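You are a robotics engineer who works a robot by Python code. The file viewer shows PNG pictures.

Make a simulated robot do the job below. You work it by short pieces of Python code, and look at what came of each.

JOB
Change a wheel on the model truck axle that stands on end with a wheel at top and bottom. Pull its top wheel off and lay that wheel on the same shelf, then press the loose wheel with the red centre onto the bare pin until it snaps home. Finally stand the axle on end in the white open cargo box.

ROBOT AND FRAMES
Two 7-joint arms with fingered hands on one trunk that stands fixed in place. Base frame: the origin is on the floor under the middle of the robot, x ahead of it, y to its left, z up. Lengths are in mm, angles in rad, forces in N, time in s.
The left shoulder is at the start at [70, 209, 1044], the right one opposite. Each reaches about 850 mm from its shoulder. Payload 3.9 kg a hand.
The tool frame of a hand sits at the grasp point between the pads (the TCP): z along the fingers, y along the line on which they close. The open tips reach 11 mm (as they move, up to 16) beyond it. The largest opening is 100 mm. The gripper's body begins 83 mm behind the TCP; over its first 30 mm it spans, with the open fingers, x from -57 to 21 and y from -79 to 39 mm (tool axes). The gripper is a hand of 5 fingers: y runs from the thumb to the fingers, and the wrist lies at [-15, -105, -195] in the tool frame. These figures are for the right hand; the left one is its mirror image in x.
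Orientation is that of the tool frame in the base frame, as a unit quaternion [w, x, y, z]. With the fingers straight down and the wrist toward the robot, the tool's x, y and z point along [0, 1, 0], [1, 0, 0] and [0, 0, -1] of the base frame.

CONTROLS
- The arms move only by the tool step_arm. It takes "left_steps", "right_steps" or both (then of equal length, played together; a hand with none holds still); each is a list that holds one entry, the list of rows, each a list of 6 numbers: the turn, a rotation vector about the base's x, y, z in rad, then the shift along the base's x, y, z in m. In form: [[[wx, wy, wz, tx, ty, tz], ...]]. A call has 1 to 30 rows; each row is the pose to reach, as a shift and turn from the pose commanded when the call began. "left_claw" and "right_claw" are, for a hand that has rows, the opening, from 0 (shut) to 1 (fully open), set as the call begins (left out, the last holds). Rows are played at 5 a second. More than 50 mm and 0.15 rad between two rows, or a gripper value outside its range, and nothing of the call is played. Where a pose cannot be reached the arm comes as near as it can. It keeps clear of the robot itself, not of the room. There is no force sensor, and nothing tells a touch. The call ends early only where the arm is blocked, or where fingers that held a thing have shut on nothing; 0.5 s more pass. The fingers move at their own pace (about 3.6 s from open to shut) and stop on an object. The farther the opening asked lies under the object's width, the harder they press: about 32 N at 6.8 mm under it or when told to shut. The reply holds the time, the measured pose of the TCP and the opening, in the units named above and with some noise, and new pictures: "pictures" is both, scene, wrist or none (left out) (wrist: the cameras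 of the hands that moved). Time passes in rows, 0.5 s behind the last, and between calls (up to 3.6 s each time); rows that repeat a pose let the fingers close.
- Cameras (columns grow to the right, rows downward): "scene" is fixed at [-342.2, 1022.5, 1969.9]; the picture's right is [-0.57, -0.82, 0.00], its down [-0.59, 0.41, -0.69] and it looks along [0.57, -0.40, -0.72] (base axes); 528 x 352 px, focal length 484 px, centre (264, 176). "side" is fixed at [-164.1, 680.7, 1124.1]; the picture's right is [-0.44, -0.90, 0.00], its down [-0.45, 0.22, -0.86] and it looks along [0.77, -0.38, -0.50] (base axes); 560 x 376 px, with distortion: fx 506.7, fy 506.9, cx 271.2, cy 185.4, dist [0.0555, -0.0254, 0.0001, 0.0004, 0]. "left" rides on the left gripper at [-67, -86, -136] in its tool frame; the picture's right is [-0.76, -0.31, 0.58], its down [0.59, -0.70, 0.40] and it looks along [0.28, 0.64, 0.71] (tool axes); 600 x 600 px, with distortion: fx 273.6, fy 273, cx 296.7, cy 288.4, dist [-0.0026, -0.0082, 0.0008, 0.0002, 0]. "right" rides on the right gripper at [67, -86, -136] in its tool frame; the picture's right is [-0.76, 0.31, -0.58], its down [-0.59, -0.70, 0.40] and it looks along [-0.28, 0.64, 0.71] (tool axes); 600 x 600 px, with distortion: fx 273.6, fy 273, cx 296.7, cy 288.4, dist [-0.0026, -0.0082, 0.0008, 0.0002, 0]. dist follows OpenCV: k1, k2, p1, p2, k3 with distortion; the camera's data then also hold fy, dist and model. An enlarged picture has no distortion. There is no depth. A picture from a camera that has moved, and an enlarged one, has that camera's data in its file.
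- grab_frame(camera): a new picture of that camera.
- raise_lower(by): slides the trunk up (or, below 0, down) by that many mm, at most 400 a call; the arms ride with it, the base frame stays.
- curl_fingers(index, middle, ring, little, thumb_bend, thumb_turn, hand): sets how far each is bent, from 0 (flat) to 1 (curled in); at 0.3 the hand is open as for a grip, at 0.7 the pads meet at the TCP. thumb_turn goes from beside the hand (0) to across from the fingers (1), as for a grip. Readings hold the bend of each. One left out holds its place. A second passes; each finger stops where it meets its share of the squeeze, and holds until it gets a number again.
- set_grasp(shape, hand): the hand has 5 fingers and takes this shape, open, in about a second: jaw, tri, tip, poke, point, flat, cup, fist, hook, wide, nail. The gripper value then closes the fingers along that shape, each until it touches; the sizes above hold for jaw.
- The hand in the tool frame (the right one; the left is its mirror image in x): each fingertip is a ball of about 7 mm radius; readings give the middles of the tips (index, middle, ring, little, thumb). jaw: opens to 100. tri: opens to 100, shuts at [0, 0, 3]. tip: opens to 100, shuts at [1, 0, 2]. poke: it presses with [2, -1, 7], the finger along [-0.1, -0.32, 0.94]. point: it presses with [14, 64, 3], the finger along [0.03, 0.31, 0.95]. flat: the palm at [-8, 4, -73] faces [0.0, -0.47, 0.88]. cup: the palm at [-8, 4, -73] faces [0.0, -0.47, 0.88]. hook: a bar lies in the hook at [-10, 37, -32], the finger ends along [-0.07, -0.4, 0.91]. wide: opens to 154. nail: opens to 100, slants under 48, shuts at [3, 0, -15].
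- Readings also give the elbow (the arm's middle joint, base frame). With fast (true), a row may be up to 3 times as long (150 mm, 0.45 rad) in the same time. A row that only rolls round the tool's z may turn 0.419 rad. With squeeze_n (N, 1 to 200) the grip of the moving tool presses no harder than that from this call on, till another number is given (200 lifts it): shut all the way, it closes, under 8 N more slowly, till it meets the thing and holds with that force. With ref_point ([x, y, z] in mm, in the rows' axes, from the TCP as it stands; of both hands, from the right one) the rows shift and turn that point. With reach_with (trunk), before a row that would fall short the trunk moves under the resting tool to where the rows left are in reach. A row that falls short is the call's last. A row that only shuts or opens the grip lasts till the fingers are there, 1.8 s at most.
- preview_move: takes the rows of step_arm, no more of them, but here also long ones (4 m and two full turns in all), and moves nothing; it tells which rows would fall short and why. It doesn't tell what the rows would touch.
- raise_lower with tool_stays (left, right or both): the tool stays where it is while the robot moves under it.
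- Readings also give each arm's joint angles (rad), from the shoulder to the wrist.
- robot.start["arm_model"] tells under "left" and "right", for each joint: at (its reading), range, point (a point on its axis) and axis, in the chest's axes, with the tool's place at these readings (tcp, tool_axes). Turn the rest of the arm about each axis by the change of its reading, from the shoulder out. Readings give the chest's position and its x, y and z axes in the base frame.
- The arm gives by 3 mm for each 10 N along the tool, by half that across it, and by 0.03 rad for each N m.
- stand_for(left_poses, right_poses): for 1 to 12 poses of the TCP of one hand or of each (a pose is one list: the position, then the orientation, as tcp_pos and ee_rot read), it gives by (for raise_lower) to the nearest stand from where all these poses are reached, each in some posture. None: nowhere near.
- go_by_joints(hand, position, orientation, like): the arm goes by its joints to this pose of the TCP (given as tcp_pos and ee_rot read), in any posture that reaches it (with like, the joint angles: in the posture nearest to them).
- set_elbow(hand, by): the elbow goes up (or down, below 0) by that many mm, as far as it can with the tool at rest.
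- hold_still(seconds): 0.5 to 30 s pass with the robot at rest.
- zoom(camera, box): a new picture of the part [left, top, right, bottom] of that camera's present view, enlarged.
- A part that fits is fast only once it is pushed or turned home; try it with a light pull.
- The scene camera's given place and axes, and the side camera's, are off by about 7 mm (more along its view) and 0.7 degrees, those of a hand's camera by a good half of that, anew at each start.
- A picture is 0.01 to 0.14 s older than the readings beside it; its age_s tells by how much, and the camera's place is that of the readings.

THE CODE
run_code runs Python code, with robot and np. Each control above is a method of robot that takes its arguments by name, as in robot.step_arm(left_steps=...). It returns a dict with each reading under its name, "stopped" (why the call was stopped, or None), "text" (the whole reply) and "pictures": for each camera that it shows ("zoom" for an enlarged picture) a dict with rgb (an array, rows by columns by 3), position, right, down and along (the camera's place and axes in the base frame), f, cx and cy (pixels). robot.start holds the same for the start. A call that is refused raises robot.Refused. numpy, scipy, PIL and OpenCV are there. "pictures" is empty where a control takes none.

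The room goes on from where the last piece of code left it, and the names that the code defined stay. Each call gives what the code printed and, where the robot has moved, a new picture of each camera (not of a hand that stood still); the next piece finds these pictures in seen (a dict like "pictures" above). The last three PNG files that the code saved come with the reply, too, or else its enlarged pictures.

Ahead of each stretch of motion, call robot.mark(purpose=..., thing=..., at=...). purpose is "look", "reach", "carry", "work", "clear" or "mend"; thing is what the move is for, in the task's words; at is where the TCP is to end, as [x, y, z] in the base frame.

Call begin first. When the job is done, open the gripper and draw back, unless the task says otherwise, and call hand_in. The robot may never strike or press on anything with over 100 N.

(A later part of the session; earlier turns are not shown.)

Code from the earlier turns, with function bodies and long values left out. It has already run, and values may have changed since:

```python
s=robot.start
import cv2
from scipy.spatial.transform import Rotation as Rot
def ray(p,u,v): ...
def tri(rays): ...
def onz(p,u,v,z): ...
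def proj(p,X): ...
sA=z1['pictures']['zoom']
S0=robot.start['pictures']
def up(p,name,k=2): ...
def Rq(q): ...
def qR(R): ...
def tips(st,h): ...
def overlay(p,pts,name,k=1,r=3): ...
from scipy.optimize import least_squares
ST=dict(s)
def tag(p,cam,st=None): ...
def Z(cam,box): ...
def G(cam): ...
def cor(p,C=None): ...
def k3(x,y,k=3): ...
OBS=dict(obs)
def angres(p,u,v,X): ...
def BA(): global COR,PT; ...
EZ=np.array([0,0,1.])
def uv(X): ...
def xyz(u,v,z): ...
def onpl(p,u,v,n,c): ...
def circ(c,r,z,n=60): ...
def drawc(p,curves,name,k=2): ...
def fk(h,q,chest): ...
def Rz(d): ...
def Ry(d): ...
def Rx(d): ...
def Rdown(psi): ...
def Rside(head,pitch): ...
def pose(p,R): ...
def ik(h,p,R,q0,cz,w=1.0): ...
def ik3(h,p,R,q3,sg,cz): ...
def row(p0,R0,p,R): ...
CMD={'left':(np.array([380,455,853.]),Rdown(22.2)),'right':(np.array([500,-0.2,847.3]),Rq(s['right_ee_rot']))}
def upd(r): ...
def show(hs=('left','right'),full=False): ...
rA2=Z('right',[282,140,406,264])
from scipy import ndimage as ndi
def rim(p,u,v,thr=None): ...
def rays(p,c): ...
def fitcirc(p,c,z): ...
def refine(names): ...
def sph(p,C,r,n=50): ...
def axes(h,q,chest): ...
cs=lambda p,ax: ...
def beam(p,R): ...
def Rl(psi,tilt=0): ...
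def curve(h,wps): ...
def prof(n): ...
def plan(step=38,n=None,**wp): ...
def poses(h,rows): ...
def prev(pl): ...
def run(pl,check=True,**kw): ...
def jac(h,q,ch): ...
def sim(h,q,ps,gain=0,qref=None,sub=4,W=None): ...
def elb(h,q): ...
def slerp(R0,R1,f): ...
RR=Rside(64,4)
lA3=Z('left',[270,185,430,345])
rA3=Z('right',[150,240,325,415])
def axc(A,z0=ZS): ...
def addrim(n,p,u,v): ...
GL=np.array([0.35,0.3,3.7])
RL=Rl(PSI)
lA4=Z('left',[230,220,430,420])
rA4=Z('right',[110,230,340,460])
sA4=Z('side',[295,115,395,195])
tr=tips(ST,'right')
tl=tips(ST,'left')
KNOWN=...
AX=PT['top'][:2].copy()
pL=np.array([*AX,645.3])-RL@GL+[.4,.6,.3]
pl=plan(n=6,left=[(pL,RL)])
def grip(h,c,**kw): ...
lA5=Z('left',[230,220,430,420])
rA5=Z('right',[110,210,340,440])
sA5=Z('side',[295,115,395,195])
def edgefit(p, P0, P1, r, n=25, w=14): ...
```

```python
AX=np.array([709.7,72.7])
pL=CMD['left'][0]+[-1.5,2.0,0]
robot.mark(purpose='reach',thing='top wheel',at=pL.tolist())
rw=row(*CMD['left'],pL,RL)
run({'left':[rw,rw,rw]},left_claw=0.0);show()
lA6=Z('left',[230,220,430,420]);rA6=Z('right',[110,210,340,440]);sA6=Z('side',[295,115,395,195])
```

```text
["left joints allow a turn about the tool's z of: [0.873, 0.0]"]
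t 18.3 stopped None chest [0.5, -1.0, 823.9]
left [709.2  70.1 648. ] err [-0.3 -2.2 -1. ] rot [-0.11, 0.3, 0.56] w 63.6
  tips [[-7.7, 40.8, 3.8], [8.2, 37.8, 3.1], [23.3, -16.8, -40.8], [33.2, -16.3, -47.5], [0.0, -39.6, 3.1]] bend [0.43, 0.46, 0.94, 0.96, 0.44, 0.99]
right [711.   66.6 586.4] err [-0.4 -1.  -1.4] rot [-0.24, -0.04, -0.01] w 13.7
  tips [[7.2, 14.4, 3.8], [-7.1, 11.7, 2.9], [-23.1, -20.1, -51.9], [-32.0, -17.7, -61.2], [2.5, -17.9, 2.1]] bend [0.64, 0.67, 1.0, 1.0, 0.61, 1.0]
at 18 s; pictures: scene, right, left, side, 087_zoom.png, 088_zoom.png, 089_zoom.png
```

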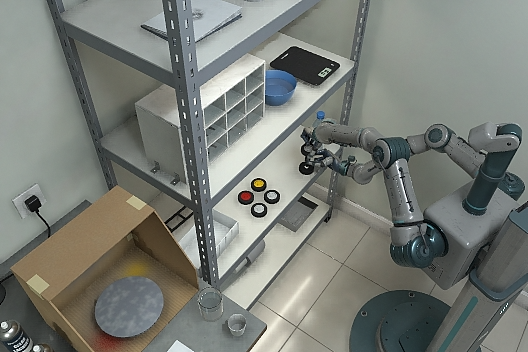

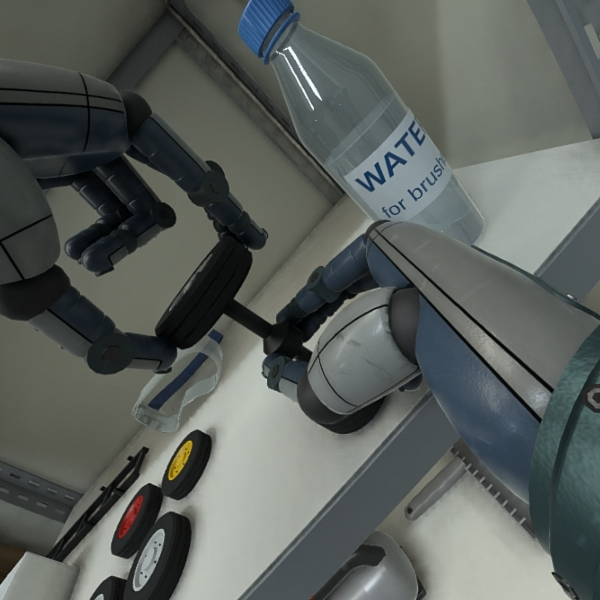

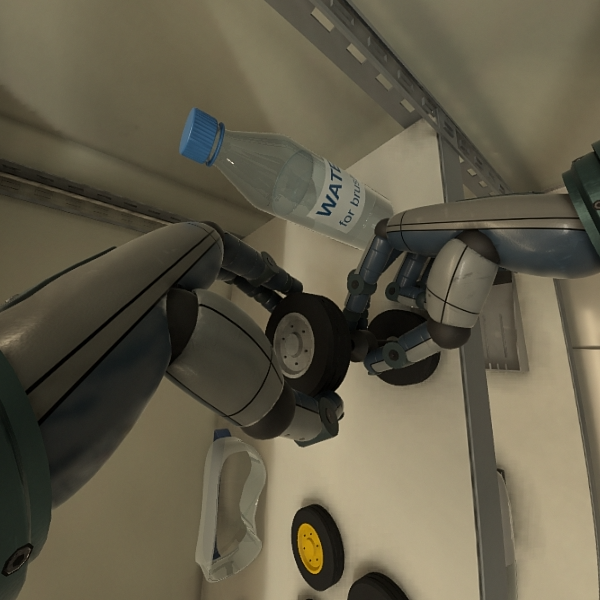

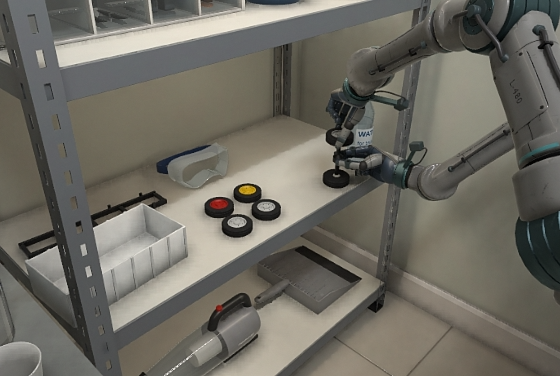

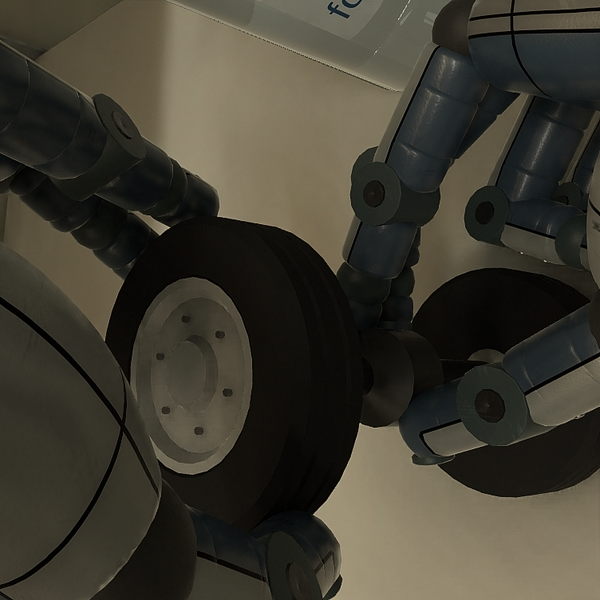

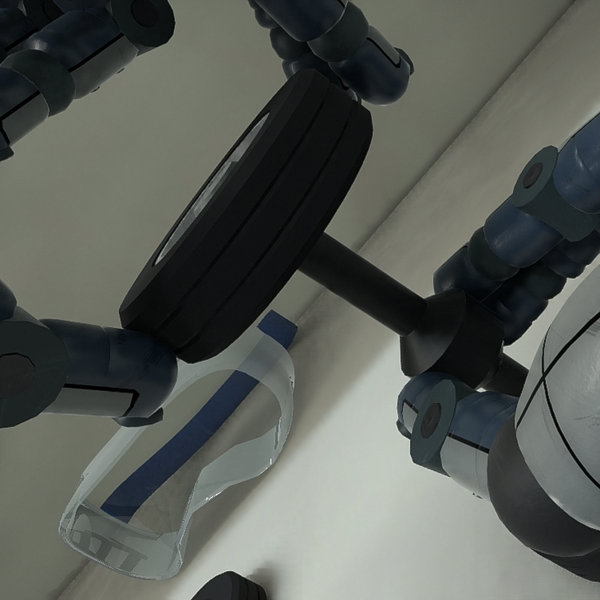

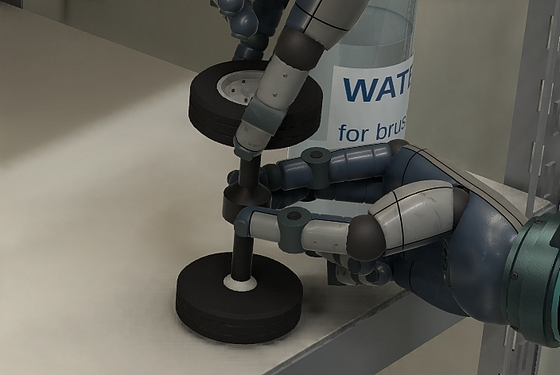

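```python
o,lat=edgefit(rA6,[*AX,604],[*AX,624],4.9,6,20);print(np.round(o,2).tolist(),np.round(lat,2).tolist())
o,lat=edgefit(sA6,[*AX,561],[*AX,566],4.9,3,9);print(np.round(o,2).tolist(),np.round(lat,2).tolist())
def frame(n):
    n=np.array(n,float);n/=np.linalg.norm(n);a=np.cross([0,1,0],n);a/=np.linalg.norm(a);return a,np.cross(n,a),n
def circ3(c,n,r,h=0,N=60):
    a,b,n=frame(n);t=np.linspace(0,2*np.pi,N,endpoint=False);return np.array(c)+h*n+r*(np.outer(np.cos(t),a)+np.outer(np.sin(t),b))
def sil(p,c,n,prof_,N=120):
    P=np.vstack([circ3(c,n,r,h,90) for r,h in prof_]);q=proj(cor(p),P).astype(np.float32)
    idx=cv2.convexHull(q,returnPoints=False)[:,0];idx=np.append(idx,idx[0])
    L=np.concatenate([[0],np.cumsum(np.linalg.norm(np.diff(q[idx],axis=0),axis=1))]);t=np.linspace(0,L[-1],N,endpoint=False)
    X=np.stack([np.interp(t,L,P[idx,i]) for i in range(3)],1);u=proj(cor(p),X)
    tg=np.roll(u,-1,0)-np.roll(u,1,0);nn=np.stack([tg[:,1],-tg[:,0]],1);nn/=np.linalg.norm(nn,axis=1)[:,None]
    nn*=np.sign(((u-u.mean(0))*nn).sum(1))[:,None];return X,u,nn
def tyre(h): return [(29,h-9.5),(31,h-7.7),(31,h+7.7),(29,h+9.5)]
BOT=[(tyre(-55.3),1),([(5,-11.5),(11.9,-5.8),(11.9,5.8),(5,11.5)],1),([(5,-45),(5,45)],1),([(8.6,-45.7)],-1)]
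TOPW=[(tyre(55.3),1),([(19.2,64.8)],-1)]
def fitbody(pics,parts,c,n=(0,0,1),ws=(3,2,1.2,.7,.5),fixn=False,fixz=False,verbose=True):
    c=np.array(c,float);n=frame(n)[2]
    gs=[ndi.gaussian_filter(np.log(p['rgb'].astype(float).max(2)+8),.8) for p in pics]
    for w in ws:
        M=[]
        for p,g in zip(pics,gs):
            q=cor(p);sc=p['f']/np.linalg.norm(c-q['position'])
            for pr,sg in parts:
                X,u,nn=sil(p,c,n,pr);W=max(w*sc,2.5);ss=np.arange(-W,W+.01,.25);pts=u[:,None]+ss[None,:,None]*nn[:,None]
                v=ndi.map_coordinates(g,[pts[...,1],pts[...,0]],order=1,mode='nearest');d=sg*ndi.gaussian_filter1d(np.gradient(v,axis=1),2,axis=1)*4
                dl=sg*ndi.gaussian_filter1d(np.gradient(np.exp(v),axis=1),2,axis=1)
                i=dl.argmax(1);k=np.arange(len(i));ok=(d[k,i]>.13)&(i>0)&(i<len(ss)-1)
                if ok.any(): M.append((q,X[ok]-c,pts[k,i][ok],nn[ok],sc))
        def f(x):
            dR=Rot.from_rotvec([x[3]/100,x[4]/100,0]).as_matrix()
            return np.concatenate([((proj(q,X@dR.T+c+x[:3])-t)*nn).sum(1)/sc for q,X,t,nn,sc in M])
        free=[0,1]+([] if fixz else [2])+([] if fixn else [3,4])
        def full(y): x=np.zeros(5);x[free]=y;return x
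        o=least_squares(lambda y:f(full(y)),np.zeros(len(free)),loss='cauchy',f_scale=w/3,diff_step=None);x=full(o.x)
        c=c+x[:3];n=Rot.from_rotvec([x[3]/100,x[4]/100,0]).apply(n)
    if verbose: print([p['cam'] for p in pics],np.round(c,2).tolist(),'tilt deg',np.round(np.degrees(n[:2]),2).tolist(),'n',len(o.fun),'med',round(float(np.median(abs(o.fun))),2))
    return c,n
def drawbody(p,parts,c,n,name,k=2): drawc(p,[sil(p,c,n,pr)[0] for pr,sg in parts],name,k)
for ps in([rA4],[lA4],[sA4],[rA4,lA4,sA4]): fitbody(ps,BOT+TOPW,PT['diff'])
for ps in([rA6],[lA6],[sA6],[rA6,lA6,sA6]): c6,n6=fitbody(ps,BOT+TOPW,[710,71,589],(-.04,.02,1))
drawbody(rA6,BOT+TOPW,c6,n6,'a.png',1);drawbody(lA6,BOT+TOPW,c6,n6,'b.png',1);drawbody(sA6,BOT+TOPW,c6,n6,'c.png')
```

```text
[[608.0, -2.23, 9.99], [612.0, -1.99, 9.98], [616.0, -1.78, 10.03], [620.0, -1.56, 9.97], [624.0, -1.33, 9.96]] [-0.55, 0.83, 0.0]
[[561.0, -0.89, 8.47], [563.5, 1.23, 13.23], [566.0, -0.95, 9.85]] [0.57, 0.82, -0.0]
['right'] [710.43, 70.46, 588.79] tilt deg [1.23, 0.84] n 289 med 0.06
['left'] [710.78, 70.89, 591.03] tilt deg [-0.46, -0.17] n 303 med 0.13
['side'] [703.97, 76.35, 593.07] tilt deg [-0.38, 0.25] n 479 med 0.25
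['right', 'left', 'side'] [711.55, 71.19, 588.5] tilt deg [0.59, 0.12] n 977 med 0.19
['right'] [709.17, 69.25, 590.07] tilt deg [-6.26, -1.81] n 120 med 0.15
['left'] [711.17, 71.11, 591.51] tilt deg [-3.0, 1.81] n 210 med 0.07
['side'] [701.78, 76.86, 596.27] tilt deg [-3.21, 1.85] n 444 med 0.24
['right', 'left', 'side'] [710.65, 71.1, 590.71] tilt deg [-2.08, 1.98] n 650 med 0.25
at 18 s; pictures: a.png, b.png, c.png
```

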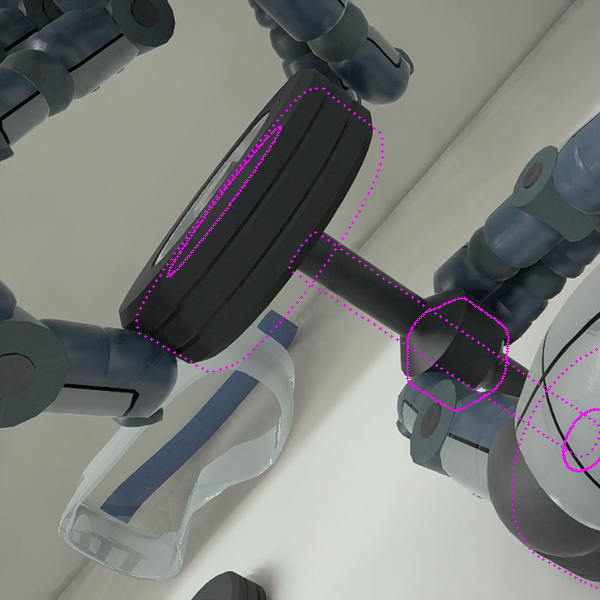

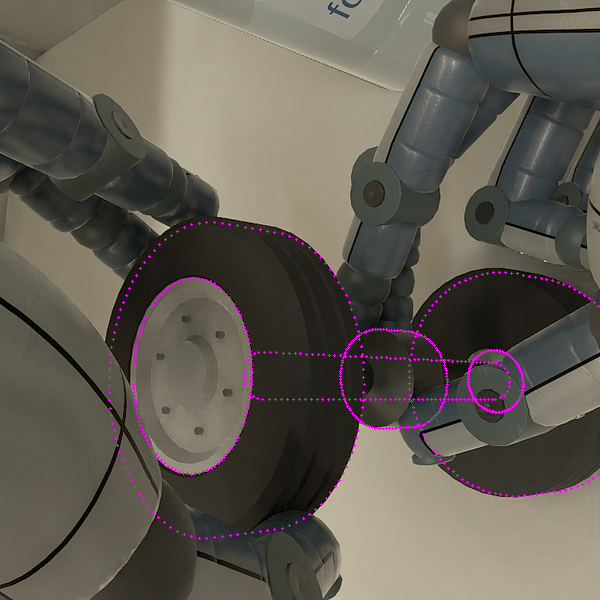

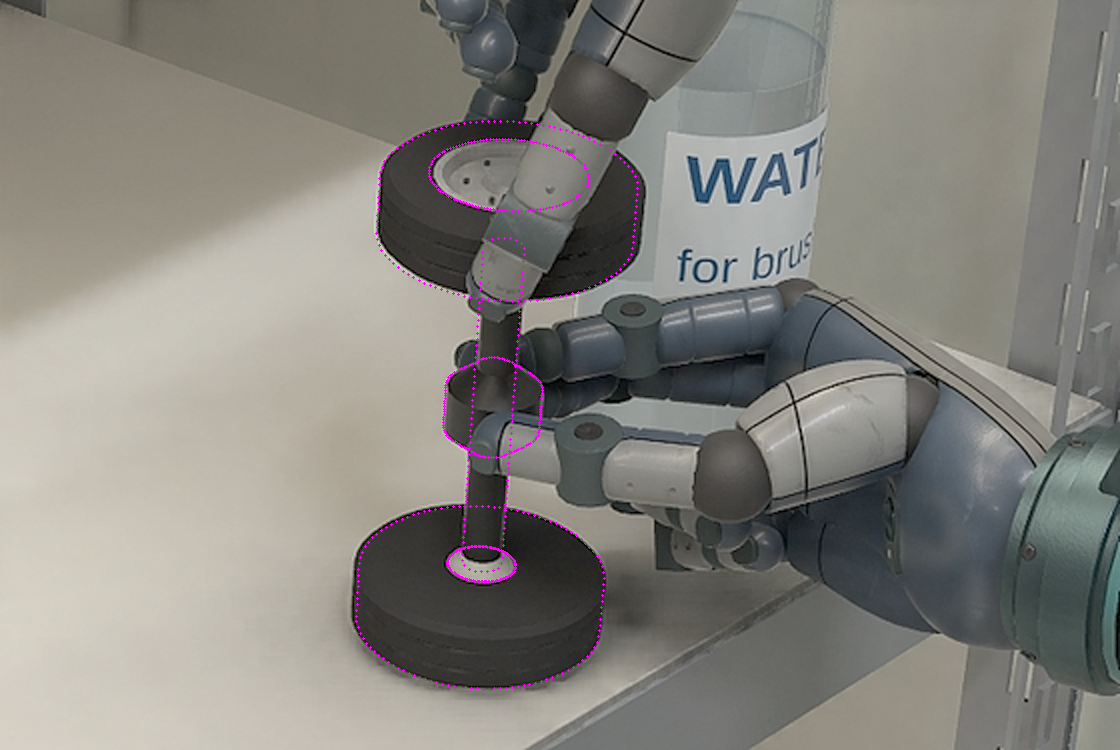

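```python
n6=frame([-0.047,0.031,1])[2]
p0=CMD['left'][0].copy()
robot.mark(purpose='work',thing='top wheel',at=(p0+n6*27).tolist())
ds=[0.3,1.2,3,5.5,8,10.5,13,15.5,18,21,24,27]
run({'left':[row(*CMD['left'],p0+n6*d,RL) for d in ds]});show(full=True)
lA7=Z('left',[230,220,430,420]);rA7=Z('right',[90,190,340,440]);sA7=Z('side',[295,105,395,195])
```

```text
["left joints allow a turn about the tool's z of: [0.873, 0.0]"]
t 21.2 stopped None chest [0.1, -1.0, 823.9]
left [707.5  71.4 676. ] err [-0.8 -1.8  0.1] rot [-0.08, 0.08, 0.28] w 54.8
  tips [[-8.8, 36.4, 4.6], [9.7, 35.8, 4.1], [22.7, -19.4, -55.2], [31.9, -17.2, -63.5], [0.8, -35.7, 2.6]] bend [0.46, 0.47, 1.0, 1.0, 0.5, 1.0]
  q [2.36, -0.319, -0.042, 1.279, -2.691, 0.447, 2.14] elbow [280.3, 122.1, 995.4]
right [711.8  66.8 588.5] err [ 0.4 -0.8  0.7] rot [-0.17, -0.48, -0.18] w 14.0
  tips [[11.0, 15.0, 3.9], [-11.8, 11.3, 3.4], [-23.0, -19.0, -55.0], [-32.1, -16.5, -64.0], [2.4, -13.6, 1.6]] bend [0.63, 0.67, 1.0, 1.0, 0.61, 1.0]
  q [1.632, 0.162, 0.682, 1.271, -0.813, 0.976, 0.86] elbow [358.1, -240.8, 820.0]
at 21 s; pictures: scene, left, side, 093_zoom.png, 094_zoom.png, 095_zoom.png
```

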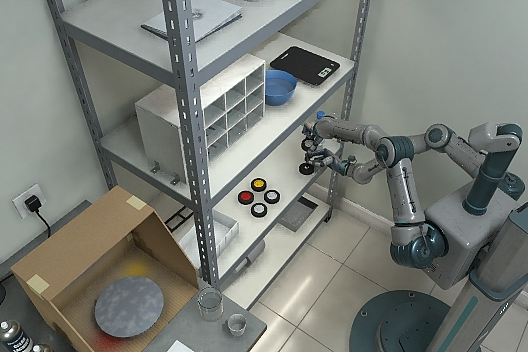

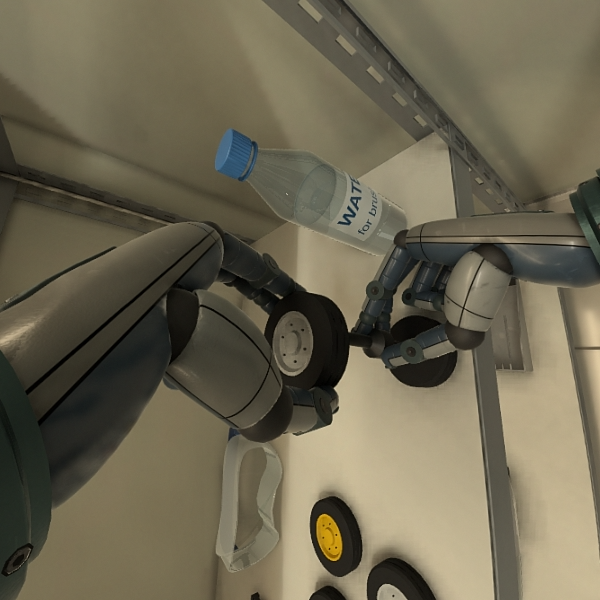

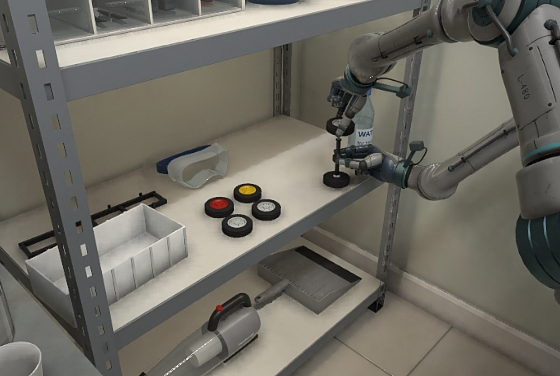

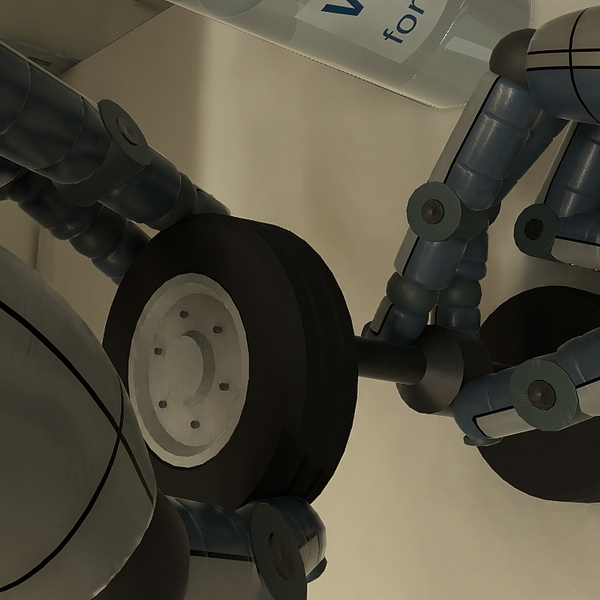

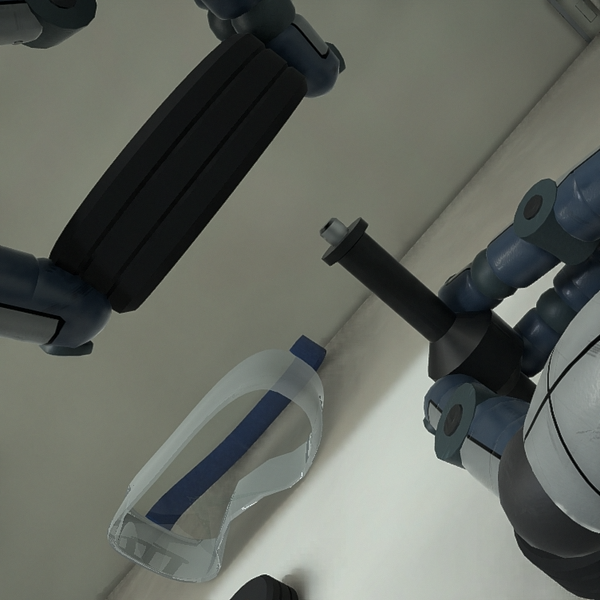

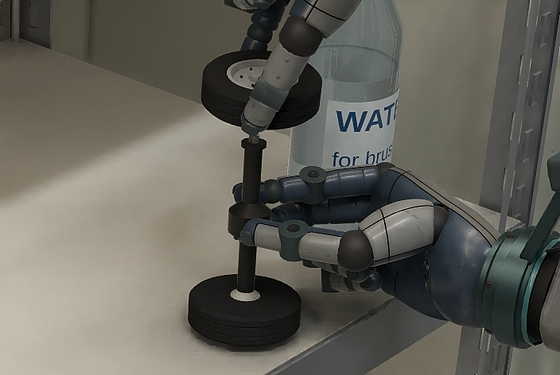

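```python
def tyre(h): return [(29.3,h-9.6),(31.3,h-7.8),(31.3,h+7.8),(29.3,h+9.6)]
BOT=[(tyre(-55.7),1),([(5,-11.5),(11.9,-5.8),(11.9,5.8),(5,11.5)],1),([(4.95,-44),(4.95,43)],1),([(8.6,-46.1)],-1)]
TOPW=[(tyre(55.7),1),([(19.25,65.3)],-1)]
WH=[(tyre(0),1),([(19.25,9.6)],-1)]
COL=[([(6.3,44.1),(6.3,46.1)],1)]
for ps in([rA3],[lA3],[rA4],[lA4],[sA4],[sA],[rA2]): fitbody(ps,BOT+TOPW,PT['diff'],fixn=True)
print('axle now')
for ps in([rA7],[lA7],[sA7],[lA7,sA7],[rA7,lA7,sA7]): c7,n7=fitbody(ps,BOT+COL,[712,69,589],(.03,0,1),ws=(4,3,2,1.2,.7,.5))
print('wheel')
for ps in([rA7],[lA7],[sA7],[lA7,sA7],[rA7,lA7,sA7]): cw,nw=fitbody(ps,WH,[708,72,672],n6,ws=(4,3,2,1.2,.7,.5))
for p,nm,k in((rA7,'a.png',2),(lA7,'b.png',1),(sA7,'c.png',2)):
    drawc(p,[sil(p,c7,n7,pr)[0][::2] for pr,sg in BOT+COL]+[sil(p,cw,nw,pr)[0][::2] for pr,sg in WH],nm,k)
for p in(rA4,rA5,rA6,rA7): print(p['position'])
```

```text
['right'] [712.39, 70.95, 588.08] tilt deg [0.0, 0.0] n 434 med 0.06
['left'] [712.14, 70.22, 587.31] tilt deg [0.0, 0.0] n 387 med 0.13
['right'] [710.61, 70.58, 588.33] tilt deg [0.0, 0.0] n 316 med 0.06
['left'] [713.39, 71.64, 586.97] tilt deg [0.0, 0.0] n 307 med 0.07
['side'] [711.78, 70.99, 588.44] tilt deg [0.0, 0.0] n 496 med 0.24
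['side'] [712.99, 70.18, 587.75] tilt deg [0.0, 0.0] n 586 med 0.22
['right'] [712.52, 71.43, 587.71] tilt deg [0.0, 0.0] n 432 med 0.09
axle now
['right'] [714.12, 69.69, 592.31] tilt deg [5.54, -1.38] n 201 med 0.14
['left'] [710.68, 69.23, 591.41] tilt deg [0.18, -2.98] n 119 med 0.17
['side'] [682.24, 91.07, 609.55] tilt deg [2.45, -0.4] n 345 med 0.27
['left', 'side'] [713.3, 69.82, 591.35] tilt deg [4.28, -2.01] n 489 med 0.28
['right', 'left', 'side'] [713.72, 69.69, 591.77] tilt deg [4.8, -2.06] n 598 med 0.29
wheel
['right'] [720.43, 83.59, 675.59] tilt deg [-0.32, 2.84] n 106 med 0.06
['left'] [710.0, 73.46, 671.16] tilt deg [-3.37, 1.04] n 158 med 0.04
['side'] [708.26, 71.72, 672.17] tilt deg [-1.44, 1.69] n 136 med 0.15
['left', 'side'] [707.61, 72.45, 672.98] tilt deg [-2.62, 1.65] n 289 med 0.18
['right', 'left', 'side'] [706.55, 72.54, 673.46] tilt deg [-1.93, 3.43] n 299 med 0.2
[575.6 -12.3 662.9]
[575.7 -12.5 662.7]
[576.5 -14.6 665.1]
[576.3 -13.2 665.3]
at 21 s; pictures: a.png, b.png, c.png
```

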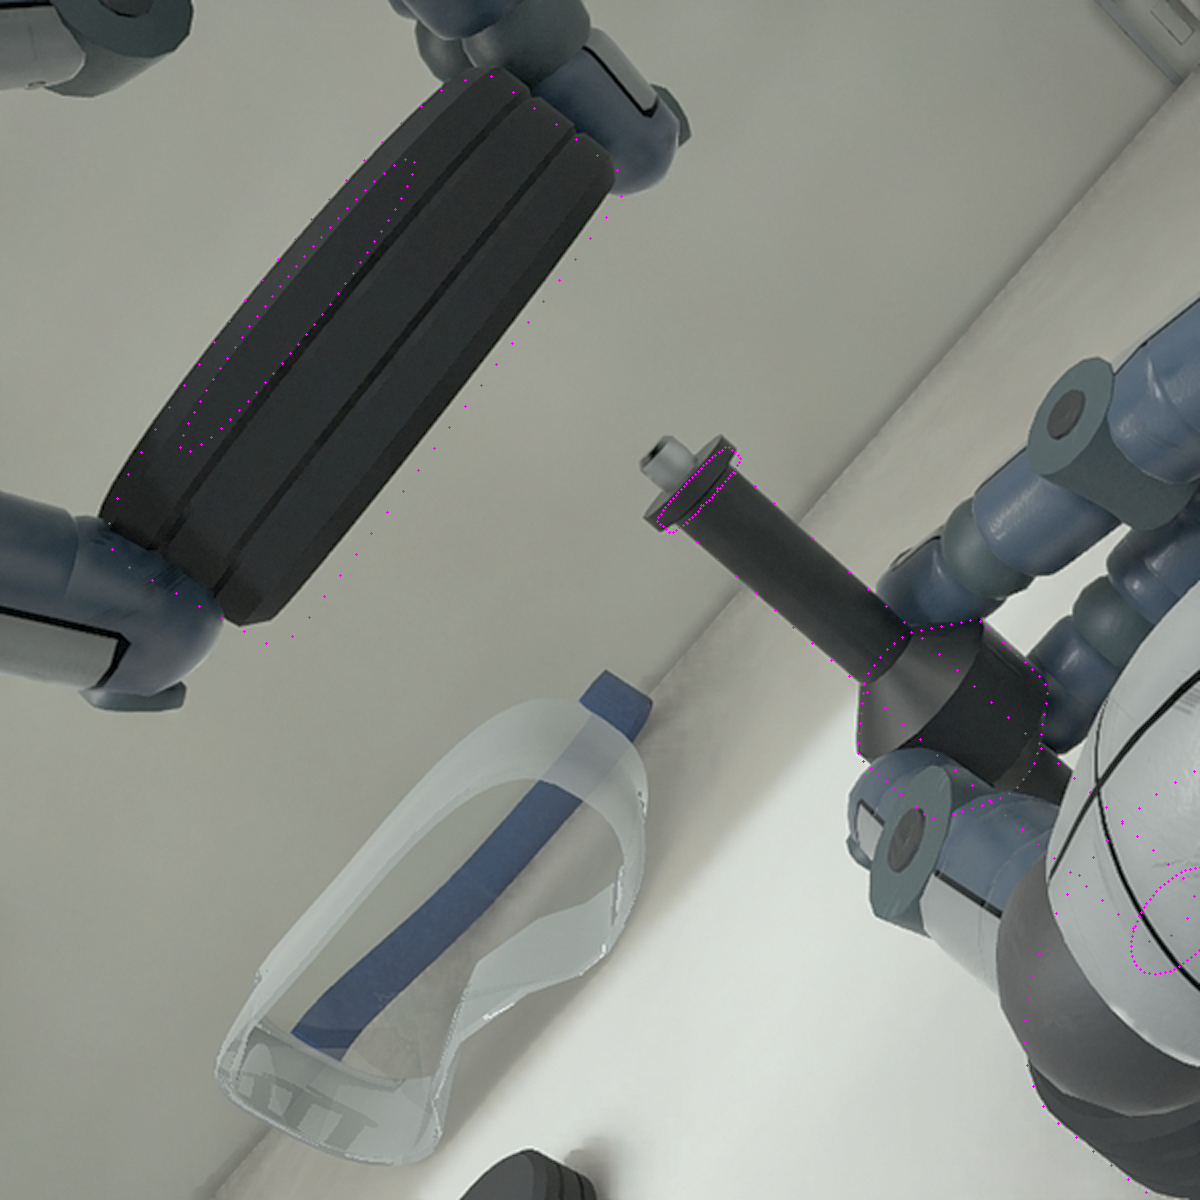

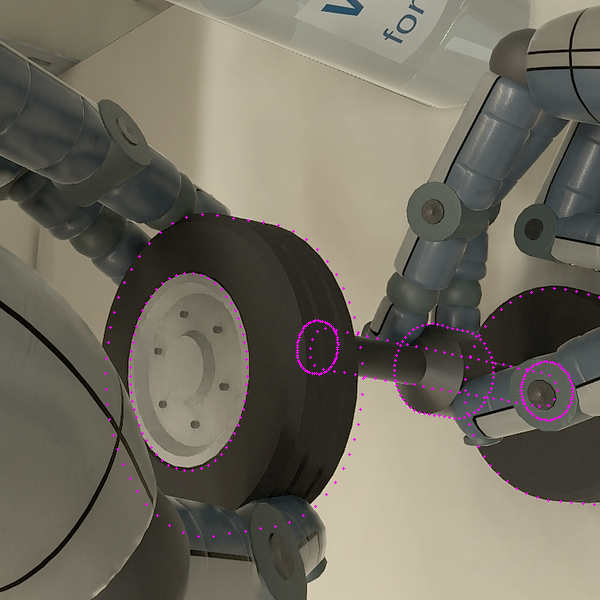

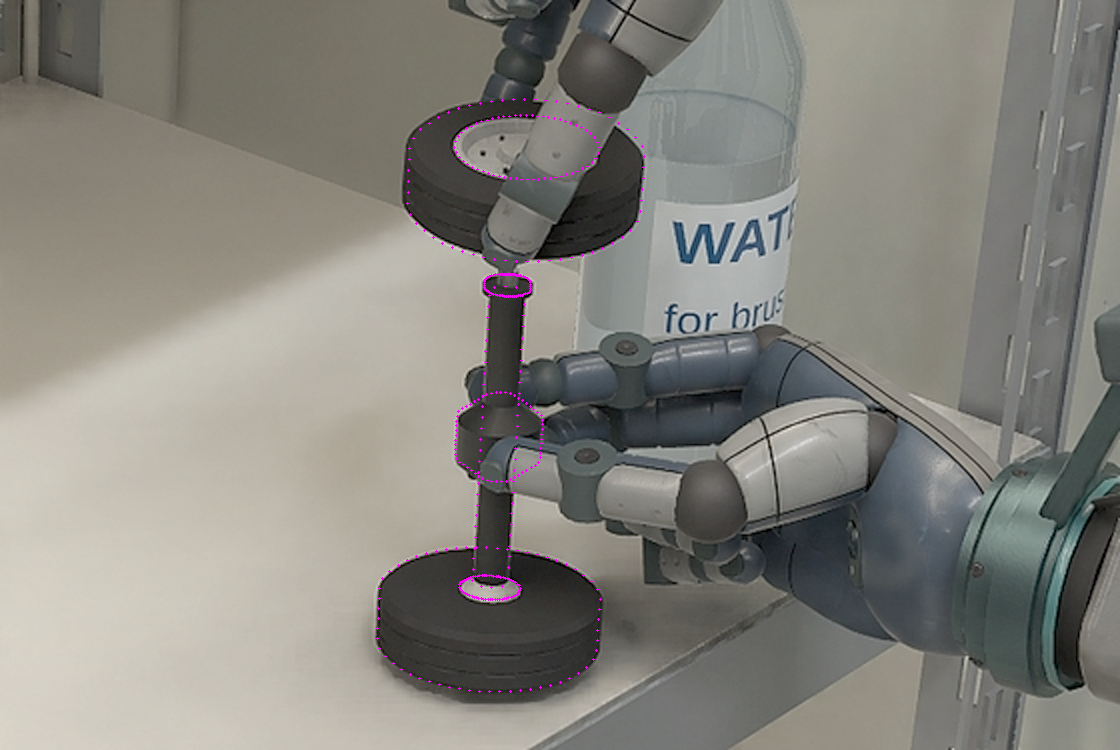

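```python
LAY=xyz(762,-68,537.3)
robot.mark(purpose='carry',thing='pulled-off top wheel',at=LAY.tolist())
p0=CMD['left'][0].copy()
pl=plan(step=26,left=[(p0+[14,62,-3],RL),(LAY+[-2,-7,70],RL),(LAY+[0,0,18],RL),(LAY,RL)])
pl['right']=[[0.]*6]*len(pl['left'])
print([p.round().tolist() for p,R in poses('left',pl['left'])])
run(pl,right_claw=0.33);show(full=True)
lA8=Z('left',[230,220,430,420]);rA8=Z('right',[190,250,340,400]);sA8=Z('side',[265,125,385,210])
```

```text
[[710.0, 80.0, 676.0], [713.0, 96.0, 676.0], [718.0, 119.0, 674.0], [724.0, 142.0, 671.0], [730.0, 160.0, 656.0], [734.0, 173.0, 637.0], [738.0, 183.0, 615.0], [739.0, 189.0, 592.0], [740.0, 192.0, 568.0], [740.0, 193.0, 551.0], [740.0, 193.0, 541.0], [740.0, 193.0, 537.0]]
["left joints allow a turn about the tool's z of: [0.698, -0.524]", "right joints allow a turn about the tool's z of: [2.269, -1.047]"]
t 24.0 stopped None chest [0.0, -1.0, 823.8]
left [740.2 190.8 537.1] err [-0.2 -1.8 -0.2] rot [0.29, -0.14, 0.34] w 55.5
  tips [[-8.1, 37.1, 3.5], [9.7, 36.4, 4.2], [22.7, -19.4, -55.2], [31.9, -17.2, -63.5], [1.6, -36.6, 4.3]] bend [0.45, 0.47, 1.0, 1.0, 0.5, 1.0]
  q [1.99, -0.04, -0.066, 1.1, -2.391, 0.297, 1.632] elbow [342.7, 201.0, 913.6]
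right [711.4  66.8 587.9] err [ 0.  -0.8  0.1] rot [-0.2, -0.11, 0.03] w 34.0
  tips [[8.7, 24.2, 4.0], [-9.3, 23.8, 5.0], [-24.2, -17.1, -41.3], [-33.2, -16.3, -49.8], [0.0, -24.7, 3.3]] bend [0.57, 0.57, 0.94, 0.96, 0.56, 1.0]
  q [1.632, 0.162, 0.684, 1.271, -0.812, 0.972, 0.862] elbow [358.1, -240.8, 820.0]
at 24 s; pictures: scene, right, left, side, 099_zoom.png, 100_zoom.png, 101_zoom.png
```

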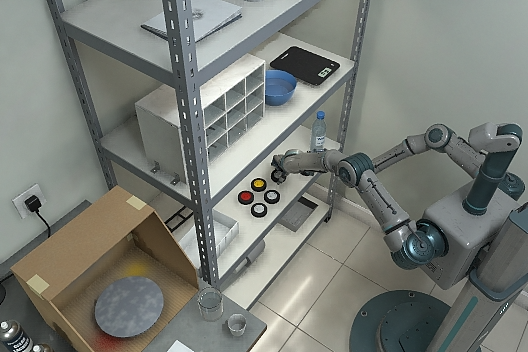

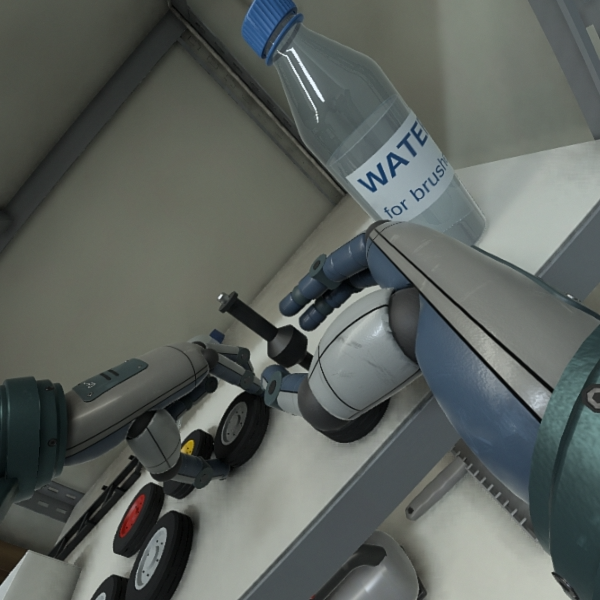

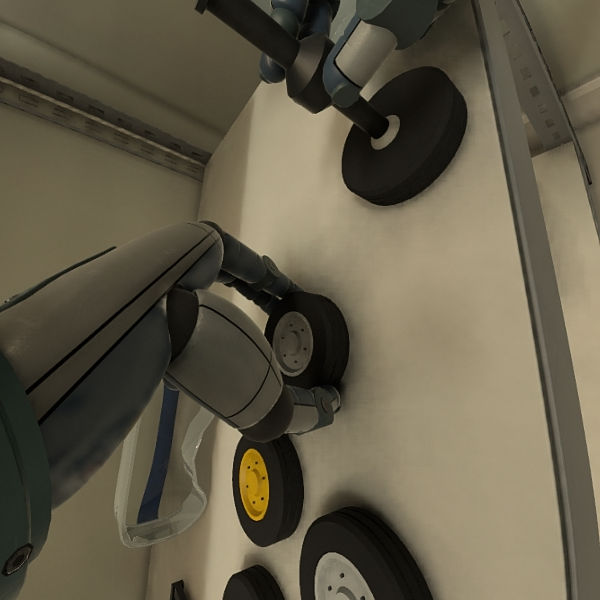

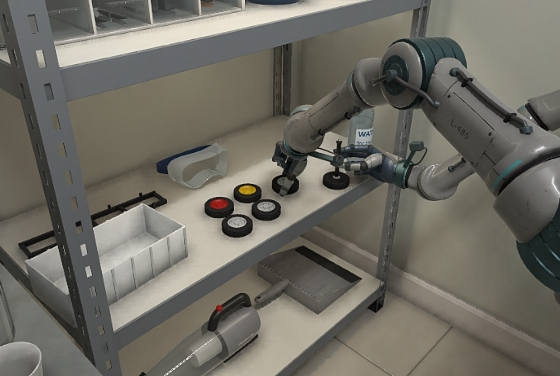

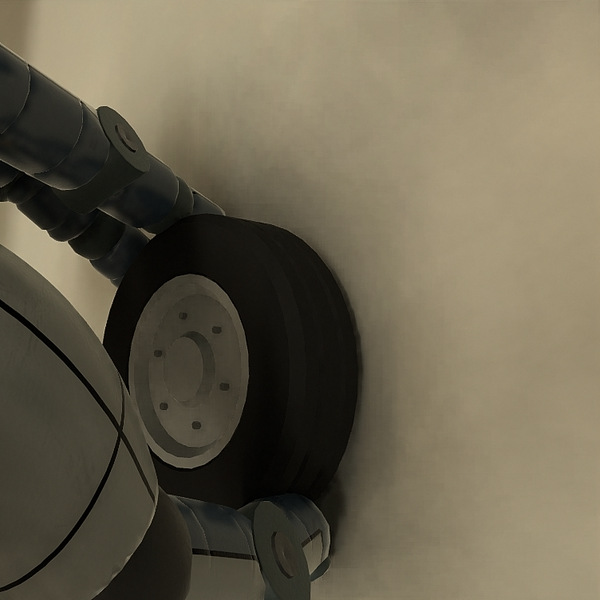

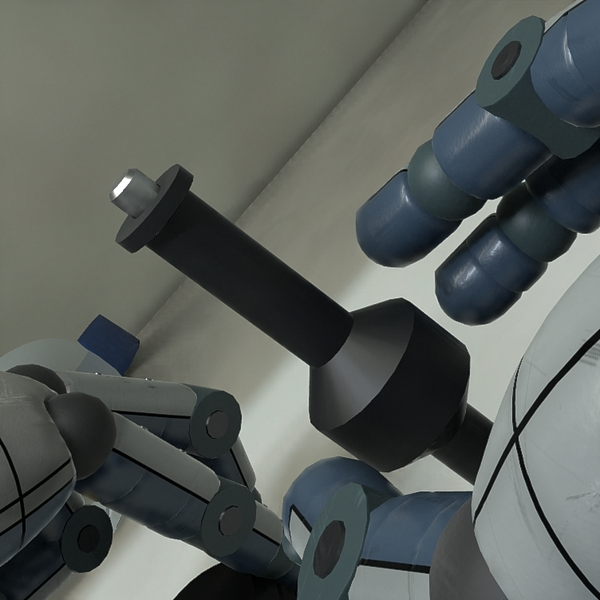

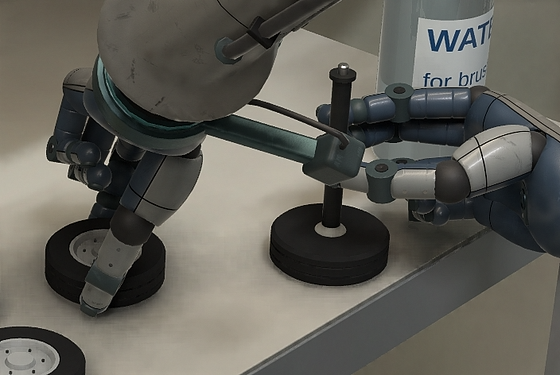

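```python
lA8b=Z('left',[270,0,480,210]);sA8b=Z('side',[300,130,380,195])
COL=[([(6.3,44.6),(6.3,46.7)],1)]
for ps in([rA8],[lA8b],[sA8b],[rA8,lA8b,sA8b]): c8,n8=fitbody(ps,BOT+COL,[709,71,588],fixn=True,fixz=ps==[sA8b] if False else (len(ps)==1 and ps[0]['cam']=='side'),ws=(4,3,2,1.2,.7,.5))
robot.mark(purpose='clear',thing='pulled-off top wheel',at=CMD['left'][0].tolist())
grip('left',0.76);show(['left'])
PSR=-34;RLr=Rl(PSR)
pRed=np.array([*PT['red'][:2],534.2])-RLr@GL+[.5,1.5,0]
robot.mark(purpose='reach',thing='loose wheel with the red centre',at=pRed.tolist())
p0=CMD['left'][0].copy()
pl=plan(step=30,left=[(p0+[0,0,24],RL),(p0+[-3,25,44],RL),(pRed+[3,-28,44],RLr),(pRed+[0,0,27],RLr)])
print([p.round().tolist() for p,R in poses('left',pl['left'])])
run(pl);show(full=True)
lR1=Z('left',[230,240,430,440]);sR1=Z('side',[180,160,310,250])
cr,_=fitbody([lR1],WH,[*PT['red'][:2],532.4],fixn=True)
cr2,_=fitbody([sR1],WH,[*PT['red'][:2],532.4],fixn=True,fixz=True)
print(tips(ST,'left'))
```

```text
['right'] [708.44, 70.21, 590.29] tilt deg [0.0, 0.0] n 174 med 0.03
['left'] [708.43, 72.26, 589.34] tilt deg [0.0, 0.0] n 226 med 0.11
['side'] [709.91, 71.05, 588.0] tilt deg [0.0, 0.0] n 354 med 0.2
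['right', 'left', 'side'] [709.79, 71.1, 588.03] tilt deg [0.0, 0.0] n 680 med 0.12
["left joints allow a turn about the tool's z of: [0.698, -0.524]"]
t 25.3 stopped None chest [0.3, -1.0, 823.7]
left [740.6 191.2 537. ] err [ 0.2 -1.4 -0.3] rot [0.34, 0.01, 0.36] w 78.2
  tips [[-8.7, 46.5, 2.3], [8.6, 45.8, 3.7], [23.2, -17.2, -43.7], [34.1, -18.6, -51.0], [-0.2, -46.6, 3.2]] bend [0.39, 0.39, 0.95, 0.98, 0.39, 0.99]
[[740.0, 193.0, 546.0], [740.0, 194.0, 566.0], [737.0, 218.0, 581.0], [733.0, 247.0, 581.0], [729.0, 276.0, 582.0], [724.0, 306.0, 582.0], [720.0, 335.0, 582.0], [718.0, 355.0, 575.0], [717.0, 364.0, 567.0], [717.0, 368.0, 565.0]]
["left joints allow a turn about the tool's z of: [0.524, -2.269]"]
t 27.8 stopped None chest [0.3, -1.1, 824.2]
left [716.5 365.9 563.8] err [-0.2 -1.9 -0.8] rot [-0.02, 0.04, 0.41] w 76.7
  tips [[-8.4, 45.6, 3.5], [8.6, 45.8, 3.7], [21.9, -16.2, -41.1], [32.2, -16.5, -49.1], [-0.7, -45.7, 2.5]] bend [0.39, 0.39, 0.94, 0.96, 0.39, 0.99]
  q [2.061, 0.279, -0.152, 1.107, -2.389, 0.49, 1.283] elbow [332.1, 291.9, 932.2]
right [711.6  66.8 587.5] err [ 0.2 -0.8 -0.3] rot [-0.2, -0.11, 0.03] w 34.0
  tips [[8.7, 24.2, 4.0], [-9.3, 23.8, 5.0], [-24.2, -17.1, -41.3], [-33.2, -16.3, -49.8], [0.0, -24.7, 3.3]] bend [0.57, 0.57, 0.94, 0.96, 0.56, 1.0]
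  q [1.63, 0.162, 0.682, 1.271, -0.813, 0.972, 0.862] elbow [358.1, -240.8, 820.0]
['left'] [715.65, 366.18, 535.2] tilt deg [0.0, 0.0] n 160 med 0.12
['side'] [718.29, 366.77, 532.4] tilt deg [0.0, 0.0] n 176 med 0.4
[[750.7 335.  557.7]
 [759.8 348.3 563.1]
 [707.1 381.  609.8]
 [710.8 387.1 620.7]
 [678.5 391.3 561.2]]
at 28 s; pictures: scene, left, side, 104_zoom.png, 108_zoom.png, 109_zoom.png
```

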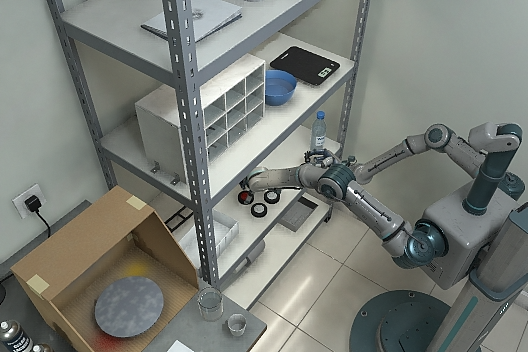

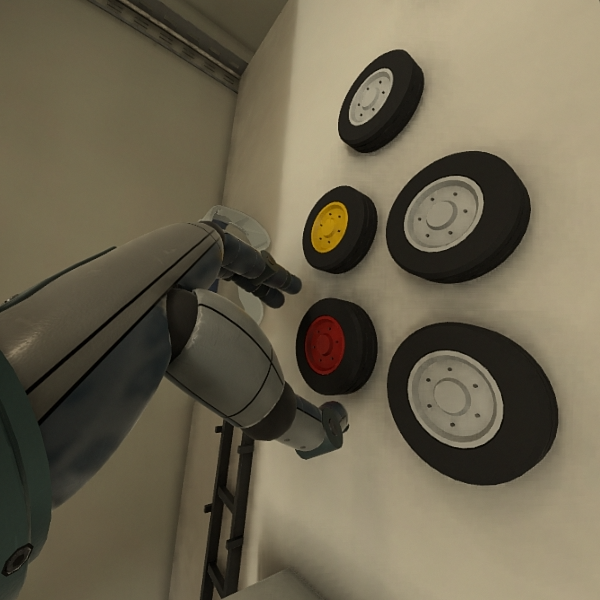

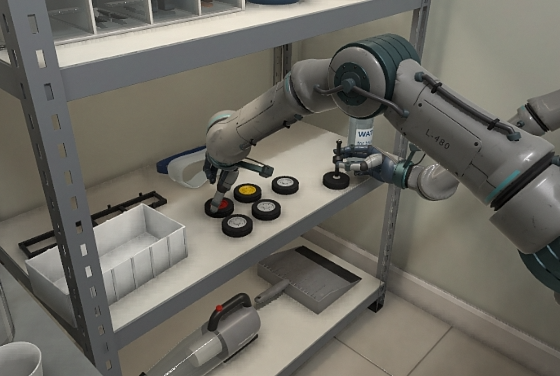

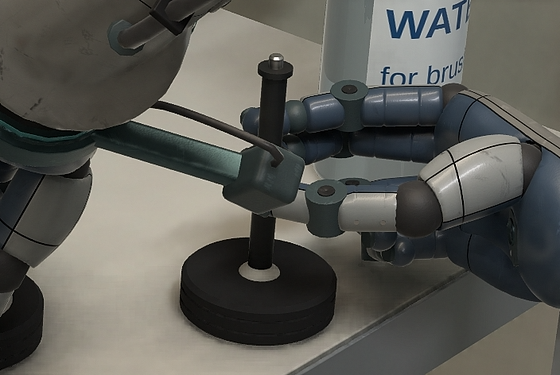

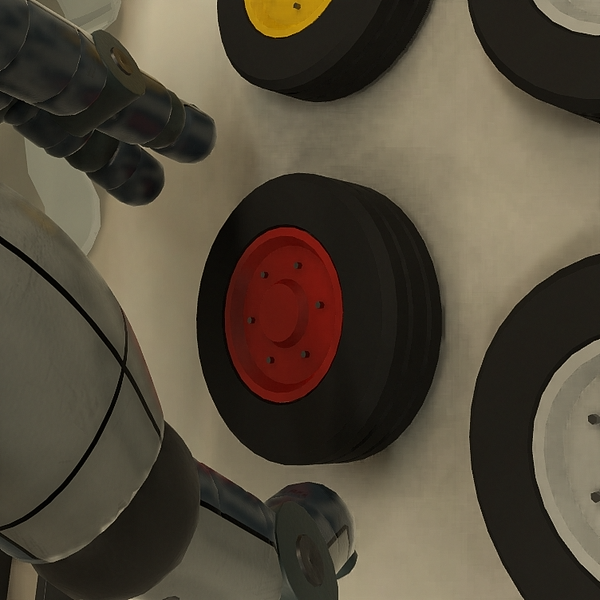

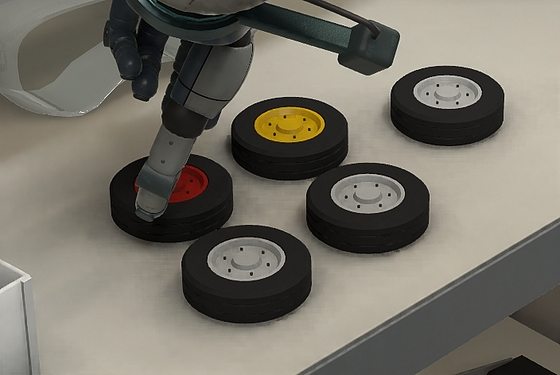

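```python
def camR(p): 
    M=np.array([p['right'],p['down'],p['along']]).T;u_,_,vt=np.linalg.svd(M);return u_@vt
MNT={h:(Rq(s[h+'_ee_rot']).T@(np.array(S0[h]['position'])-s[h+'_tcp_pos']),Rq(s[h+'_ee_rot']).T@camR(S0[h])) for h in('left','right')}
print({h:(m[0],np.round(m[1].T,3).tolist()) for h,m in MNT.items()})
def toolof(p):
    t,M=MNT[p['cam']];R=camR(p)@M.T;return np.array(p['position'])-R@t,R
def intool(p,c,n=None):
    P,R=toolof(p);return R.T@(c-P) if n is None else (R.T@(c-P),R.T@n)
def reposed(p,P,R):
    t,M=MNT[p['cam']];q=dict(p);q['position']=P+R@t;C=R@M;q['right'],q['down'],q['along']=C.T;q['Rt']=R;return q
print(toolof(lR1)[0],ST['left_tcp_pos'],CMD['left'][0])
print('wheel minus grip centre, base axes',RLr@(intool(lR1,cr)-GL))
for p in(rA4,rA5,rA6,rA7,rA8): print(toolof(p)[0],np.round(np.degrees(Rot.from_matrix(toolof(p)[1]@RR.T).as_rotvec()),2).tolist())
cw7,nw7=fitbody([lA7],WH,[709,73,672],n6);print(intool(lA7,cw7,nw7))
```

```text
{'left': (array([ -65. ,  -84.9, -136.7]), [[-0.758, -0.308, 0.575], [0.588, -0.704, 0.398], [0.282, 0.64, 0.715]]), 'right': (array([  66.3,  -86.3, -136.2]), [[-0.757, 0.306, -0.577], [-0.588, -0.704, 0.398], [-0.284, 0.641, 0.713]])}
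[713.7 365.4 562.5] [716.5, 365.9, 563.8] [716.7 367.8 564.6]
wheel minus grip centre, base axes [  0.8  -0.3 -23.9]
[711.1  67.4 587.4] [-0.27, -0.21, -0.02]
[711.2  67.2 587.1] [-0.3, -0.21, -0.04]
[712.   65.2 589.6] [-0.22, -0.19, -0.04]
[712.   66.7 590.4] [-0.24, -0.47, 0.04]
[712.5  66.9 588.8] [-0.23, -0.19, -0.07]
['left'] [710.01, 73.46, 671.15] tilt deg [-3.37, 1.04] n 158 med 0.04
(array([2.3, 2.1, 3.9]), array([ 0.3, -0.1, -0.9]))
at 28 s; pictures: none, as the robot has not moved
```

```python
MNT={'left':(np.array([-67,-86,-136.]),MNT['left'][1]),'right':(np.array([67,-86,-136.]),MNT['right'][1])}
d=RLr@(intool(lR1,cr)-GL);print(d)
pRed=pRed+[np.clip(d[0],-2,2)*.5,np.clip(d[1],-2,2)*.5,0.6]
robot.mark(purpose='reach',thing='loose wheel with the red centre',at=pRed.tolist())
run(plan(n=4,left=[(pRed,RLr)]));show(['left'])
run({'left':[[0.]*6]*3},left_claw=0.0,check=False);show(['left'])
lR2=Z('left',[240,260,390,410]);sR2=Z('side',[180,165,270,235])
c_,n_=fitbody([lR2],WH,[*PT['red'][:2],533]);print(intool(lR2,c_),np.degrees((RLr@intool(lR2,c_,n_)[1])[:2]))
```

```text
[ -1.   -1.  -25.2]
["left joints allow a turn about the tool's z of: [0.524, -2.269]"]
t 28.9 stopped None chest [0.3, -1.0, 824.2]
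left [715.8 365.7 537.9] err [-0.4 -1.6 -0.3] rot [-0.02, 0.04, 0.41] w 76.7
  tips [[-8.4, 45.6, 3.5], [8.6, 45.8, 3.7], [21.9, -16.2, -41.1], [32.2, -16.5, -49.1], [-0.7, -45.7, 2.5]] bend [0.39, 0.39, 0.94, 0.96, 0.39, 0.99]
["left joints allow a turn about the tool's z of: [0.524, -2.269]"]
t 31.0 stopped None chest [0.2, -1.1, 824.2]
left [715.5 365.6 538.3] err [-0.7 -1.7  0.1] rot [0.06, 0.09, 0.53] w 52.5
  tips [[-9.3, 35.0, 3.8], [9.8, 35.6, 3.8], [22.8, -19.2, -51.2], [31.2, -18.4, -60.0], [-0.4, -36.4, 4.5]] bend [0.48, 0.47, 1.0, 1.0, 0.5, 1.0]
['left'] [717.73, 369.1, 532.78] tilt deg [-0.94, 0.22] n 155 med 0.03
[ 0.3 -0.3  7.3] [-0.8  0.1]
at 31 s; pictures: scene, left, side, 114_zoom.png, 115_zoom.png
```

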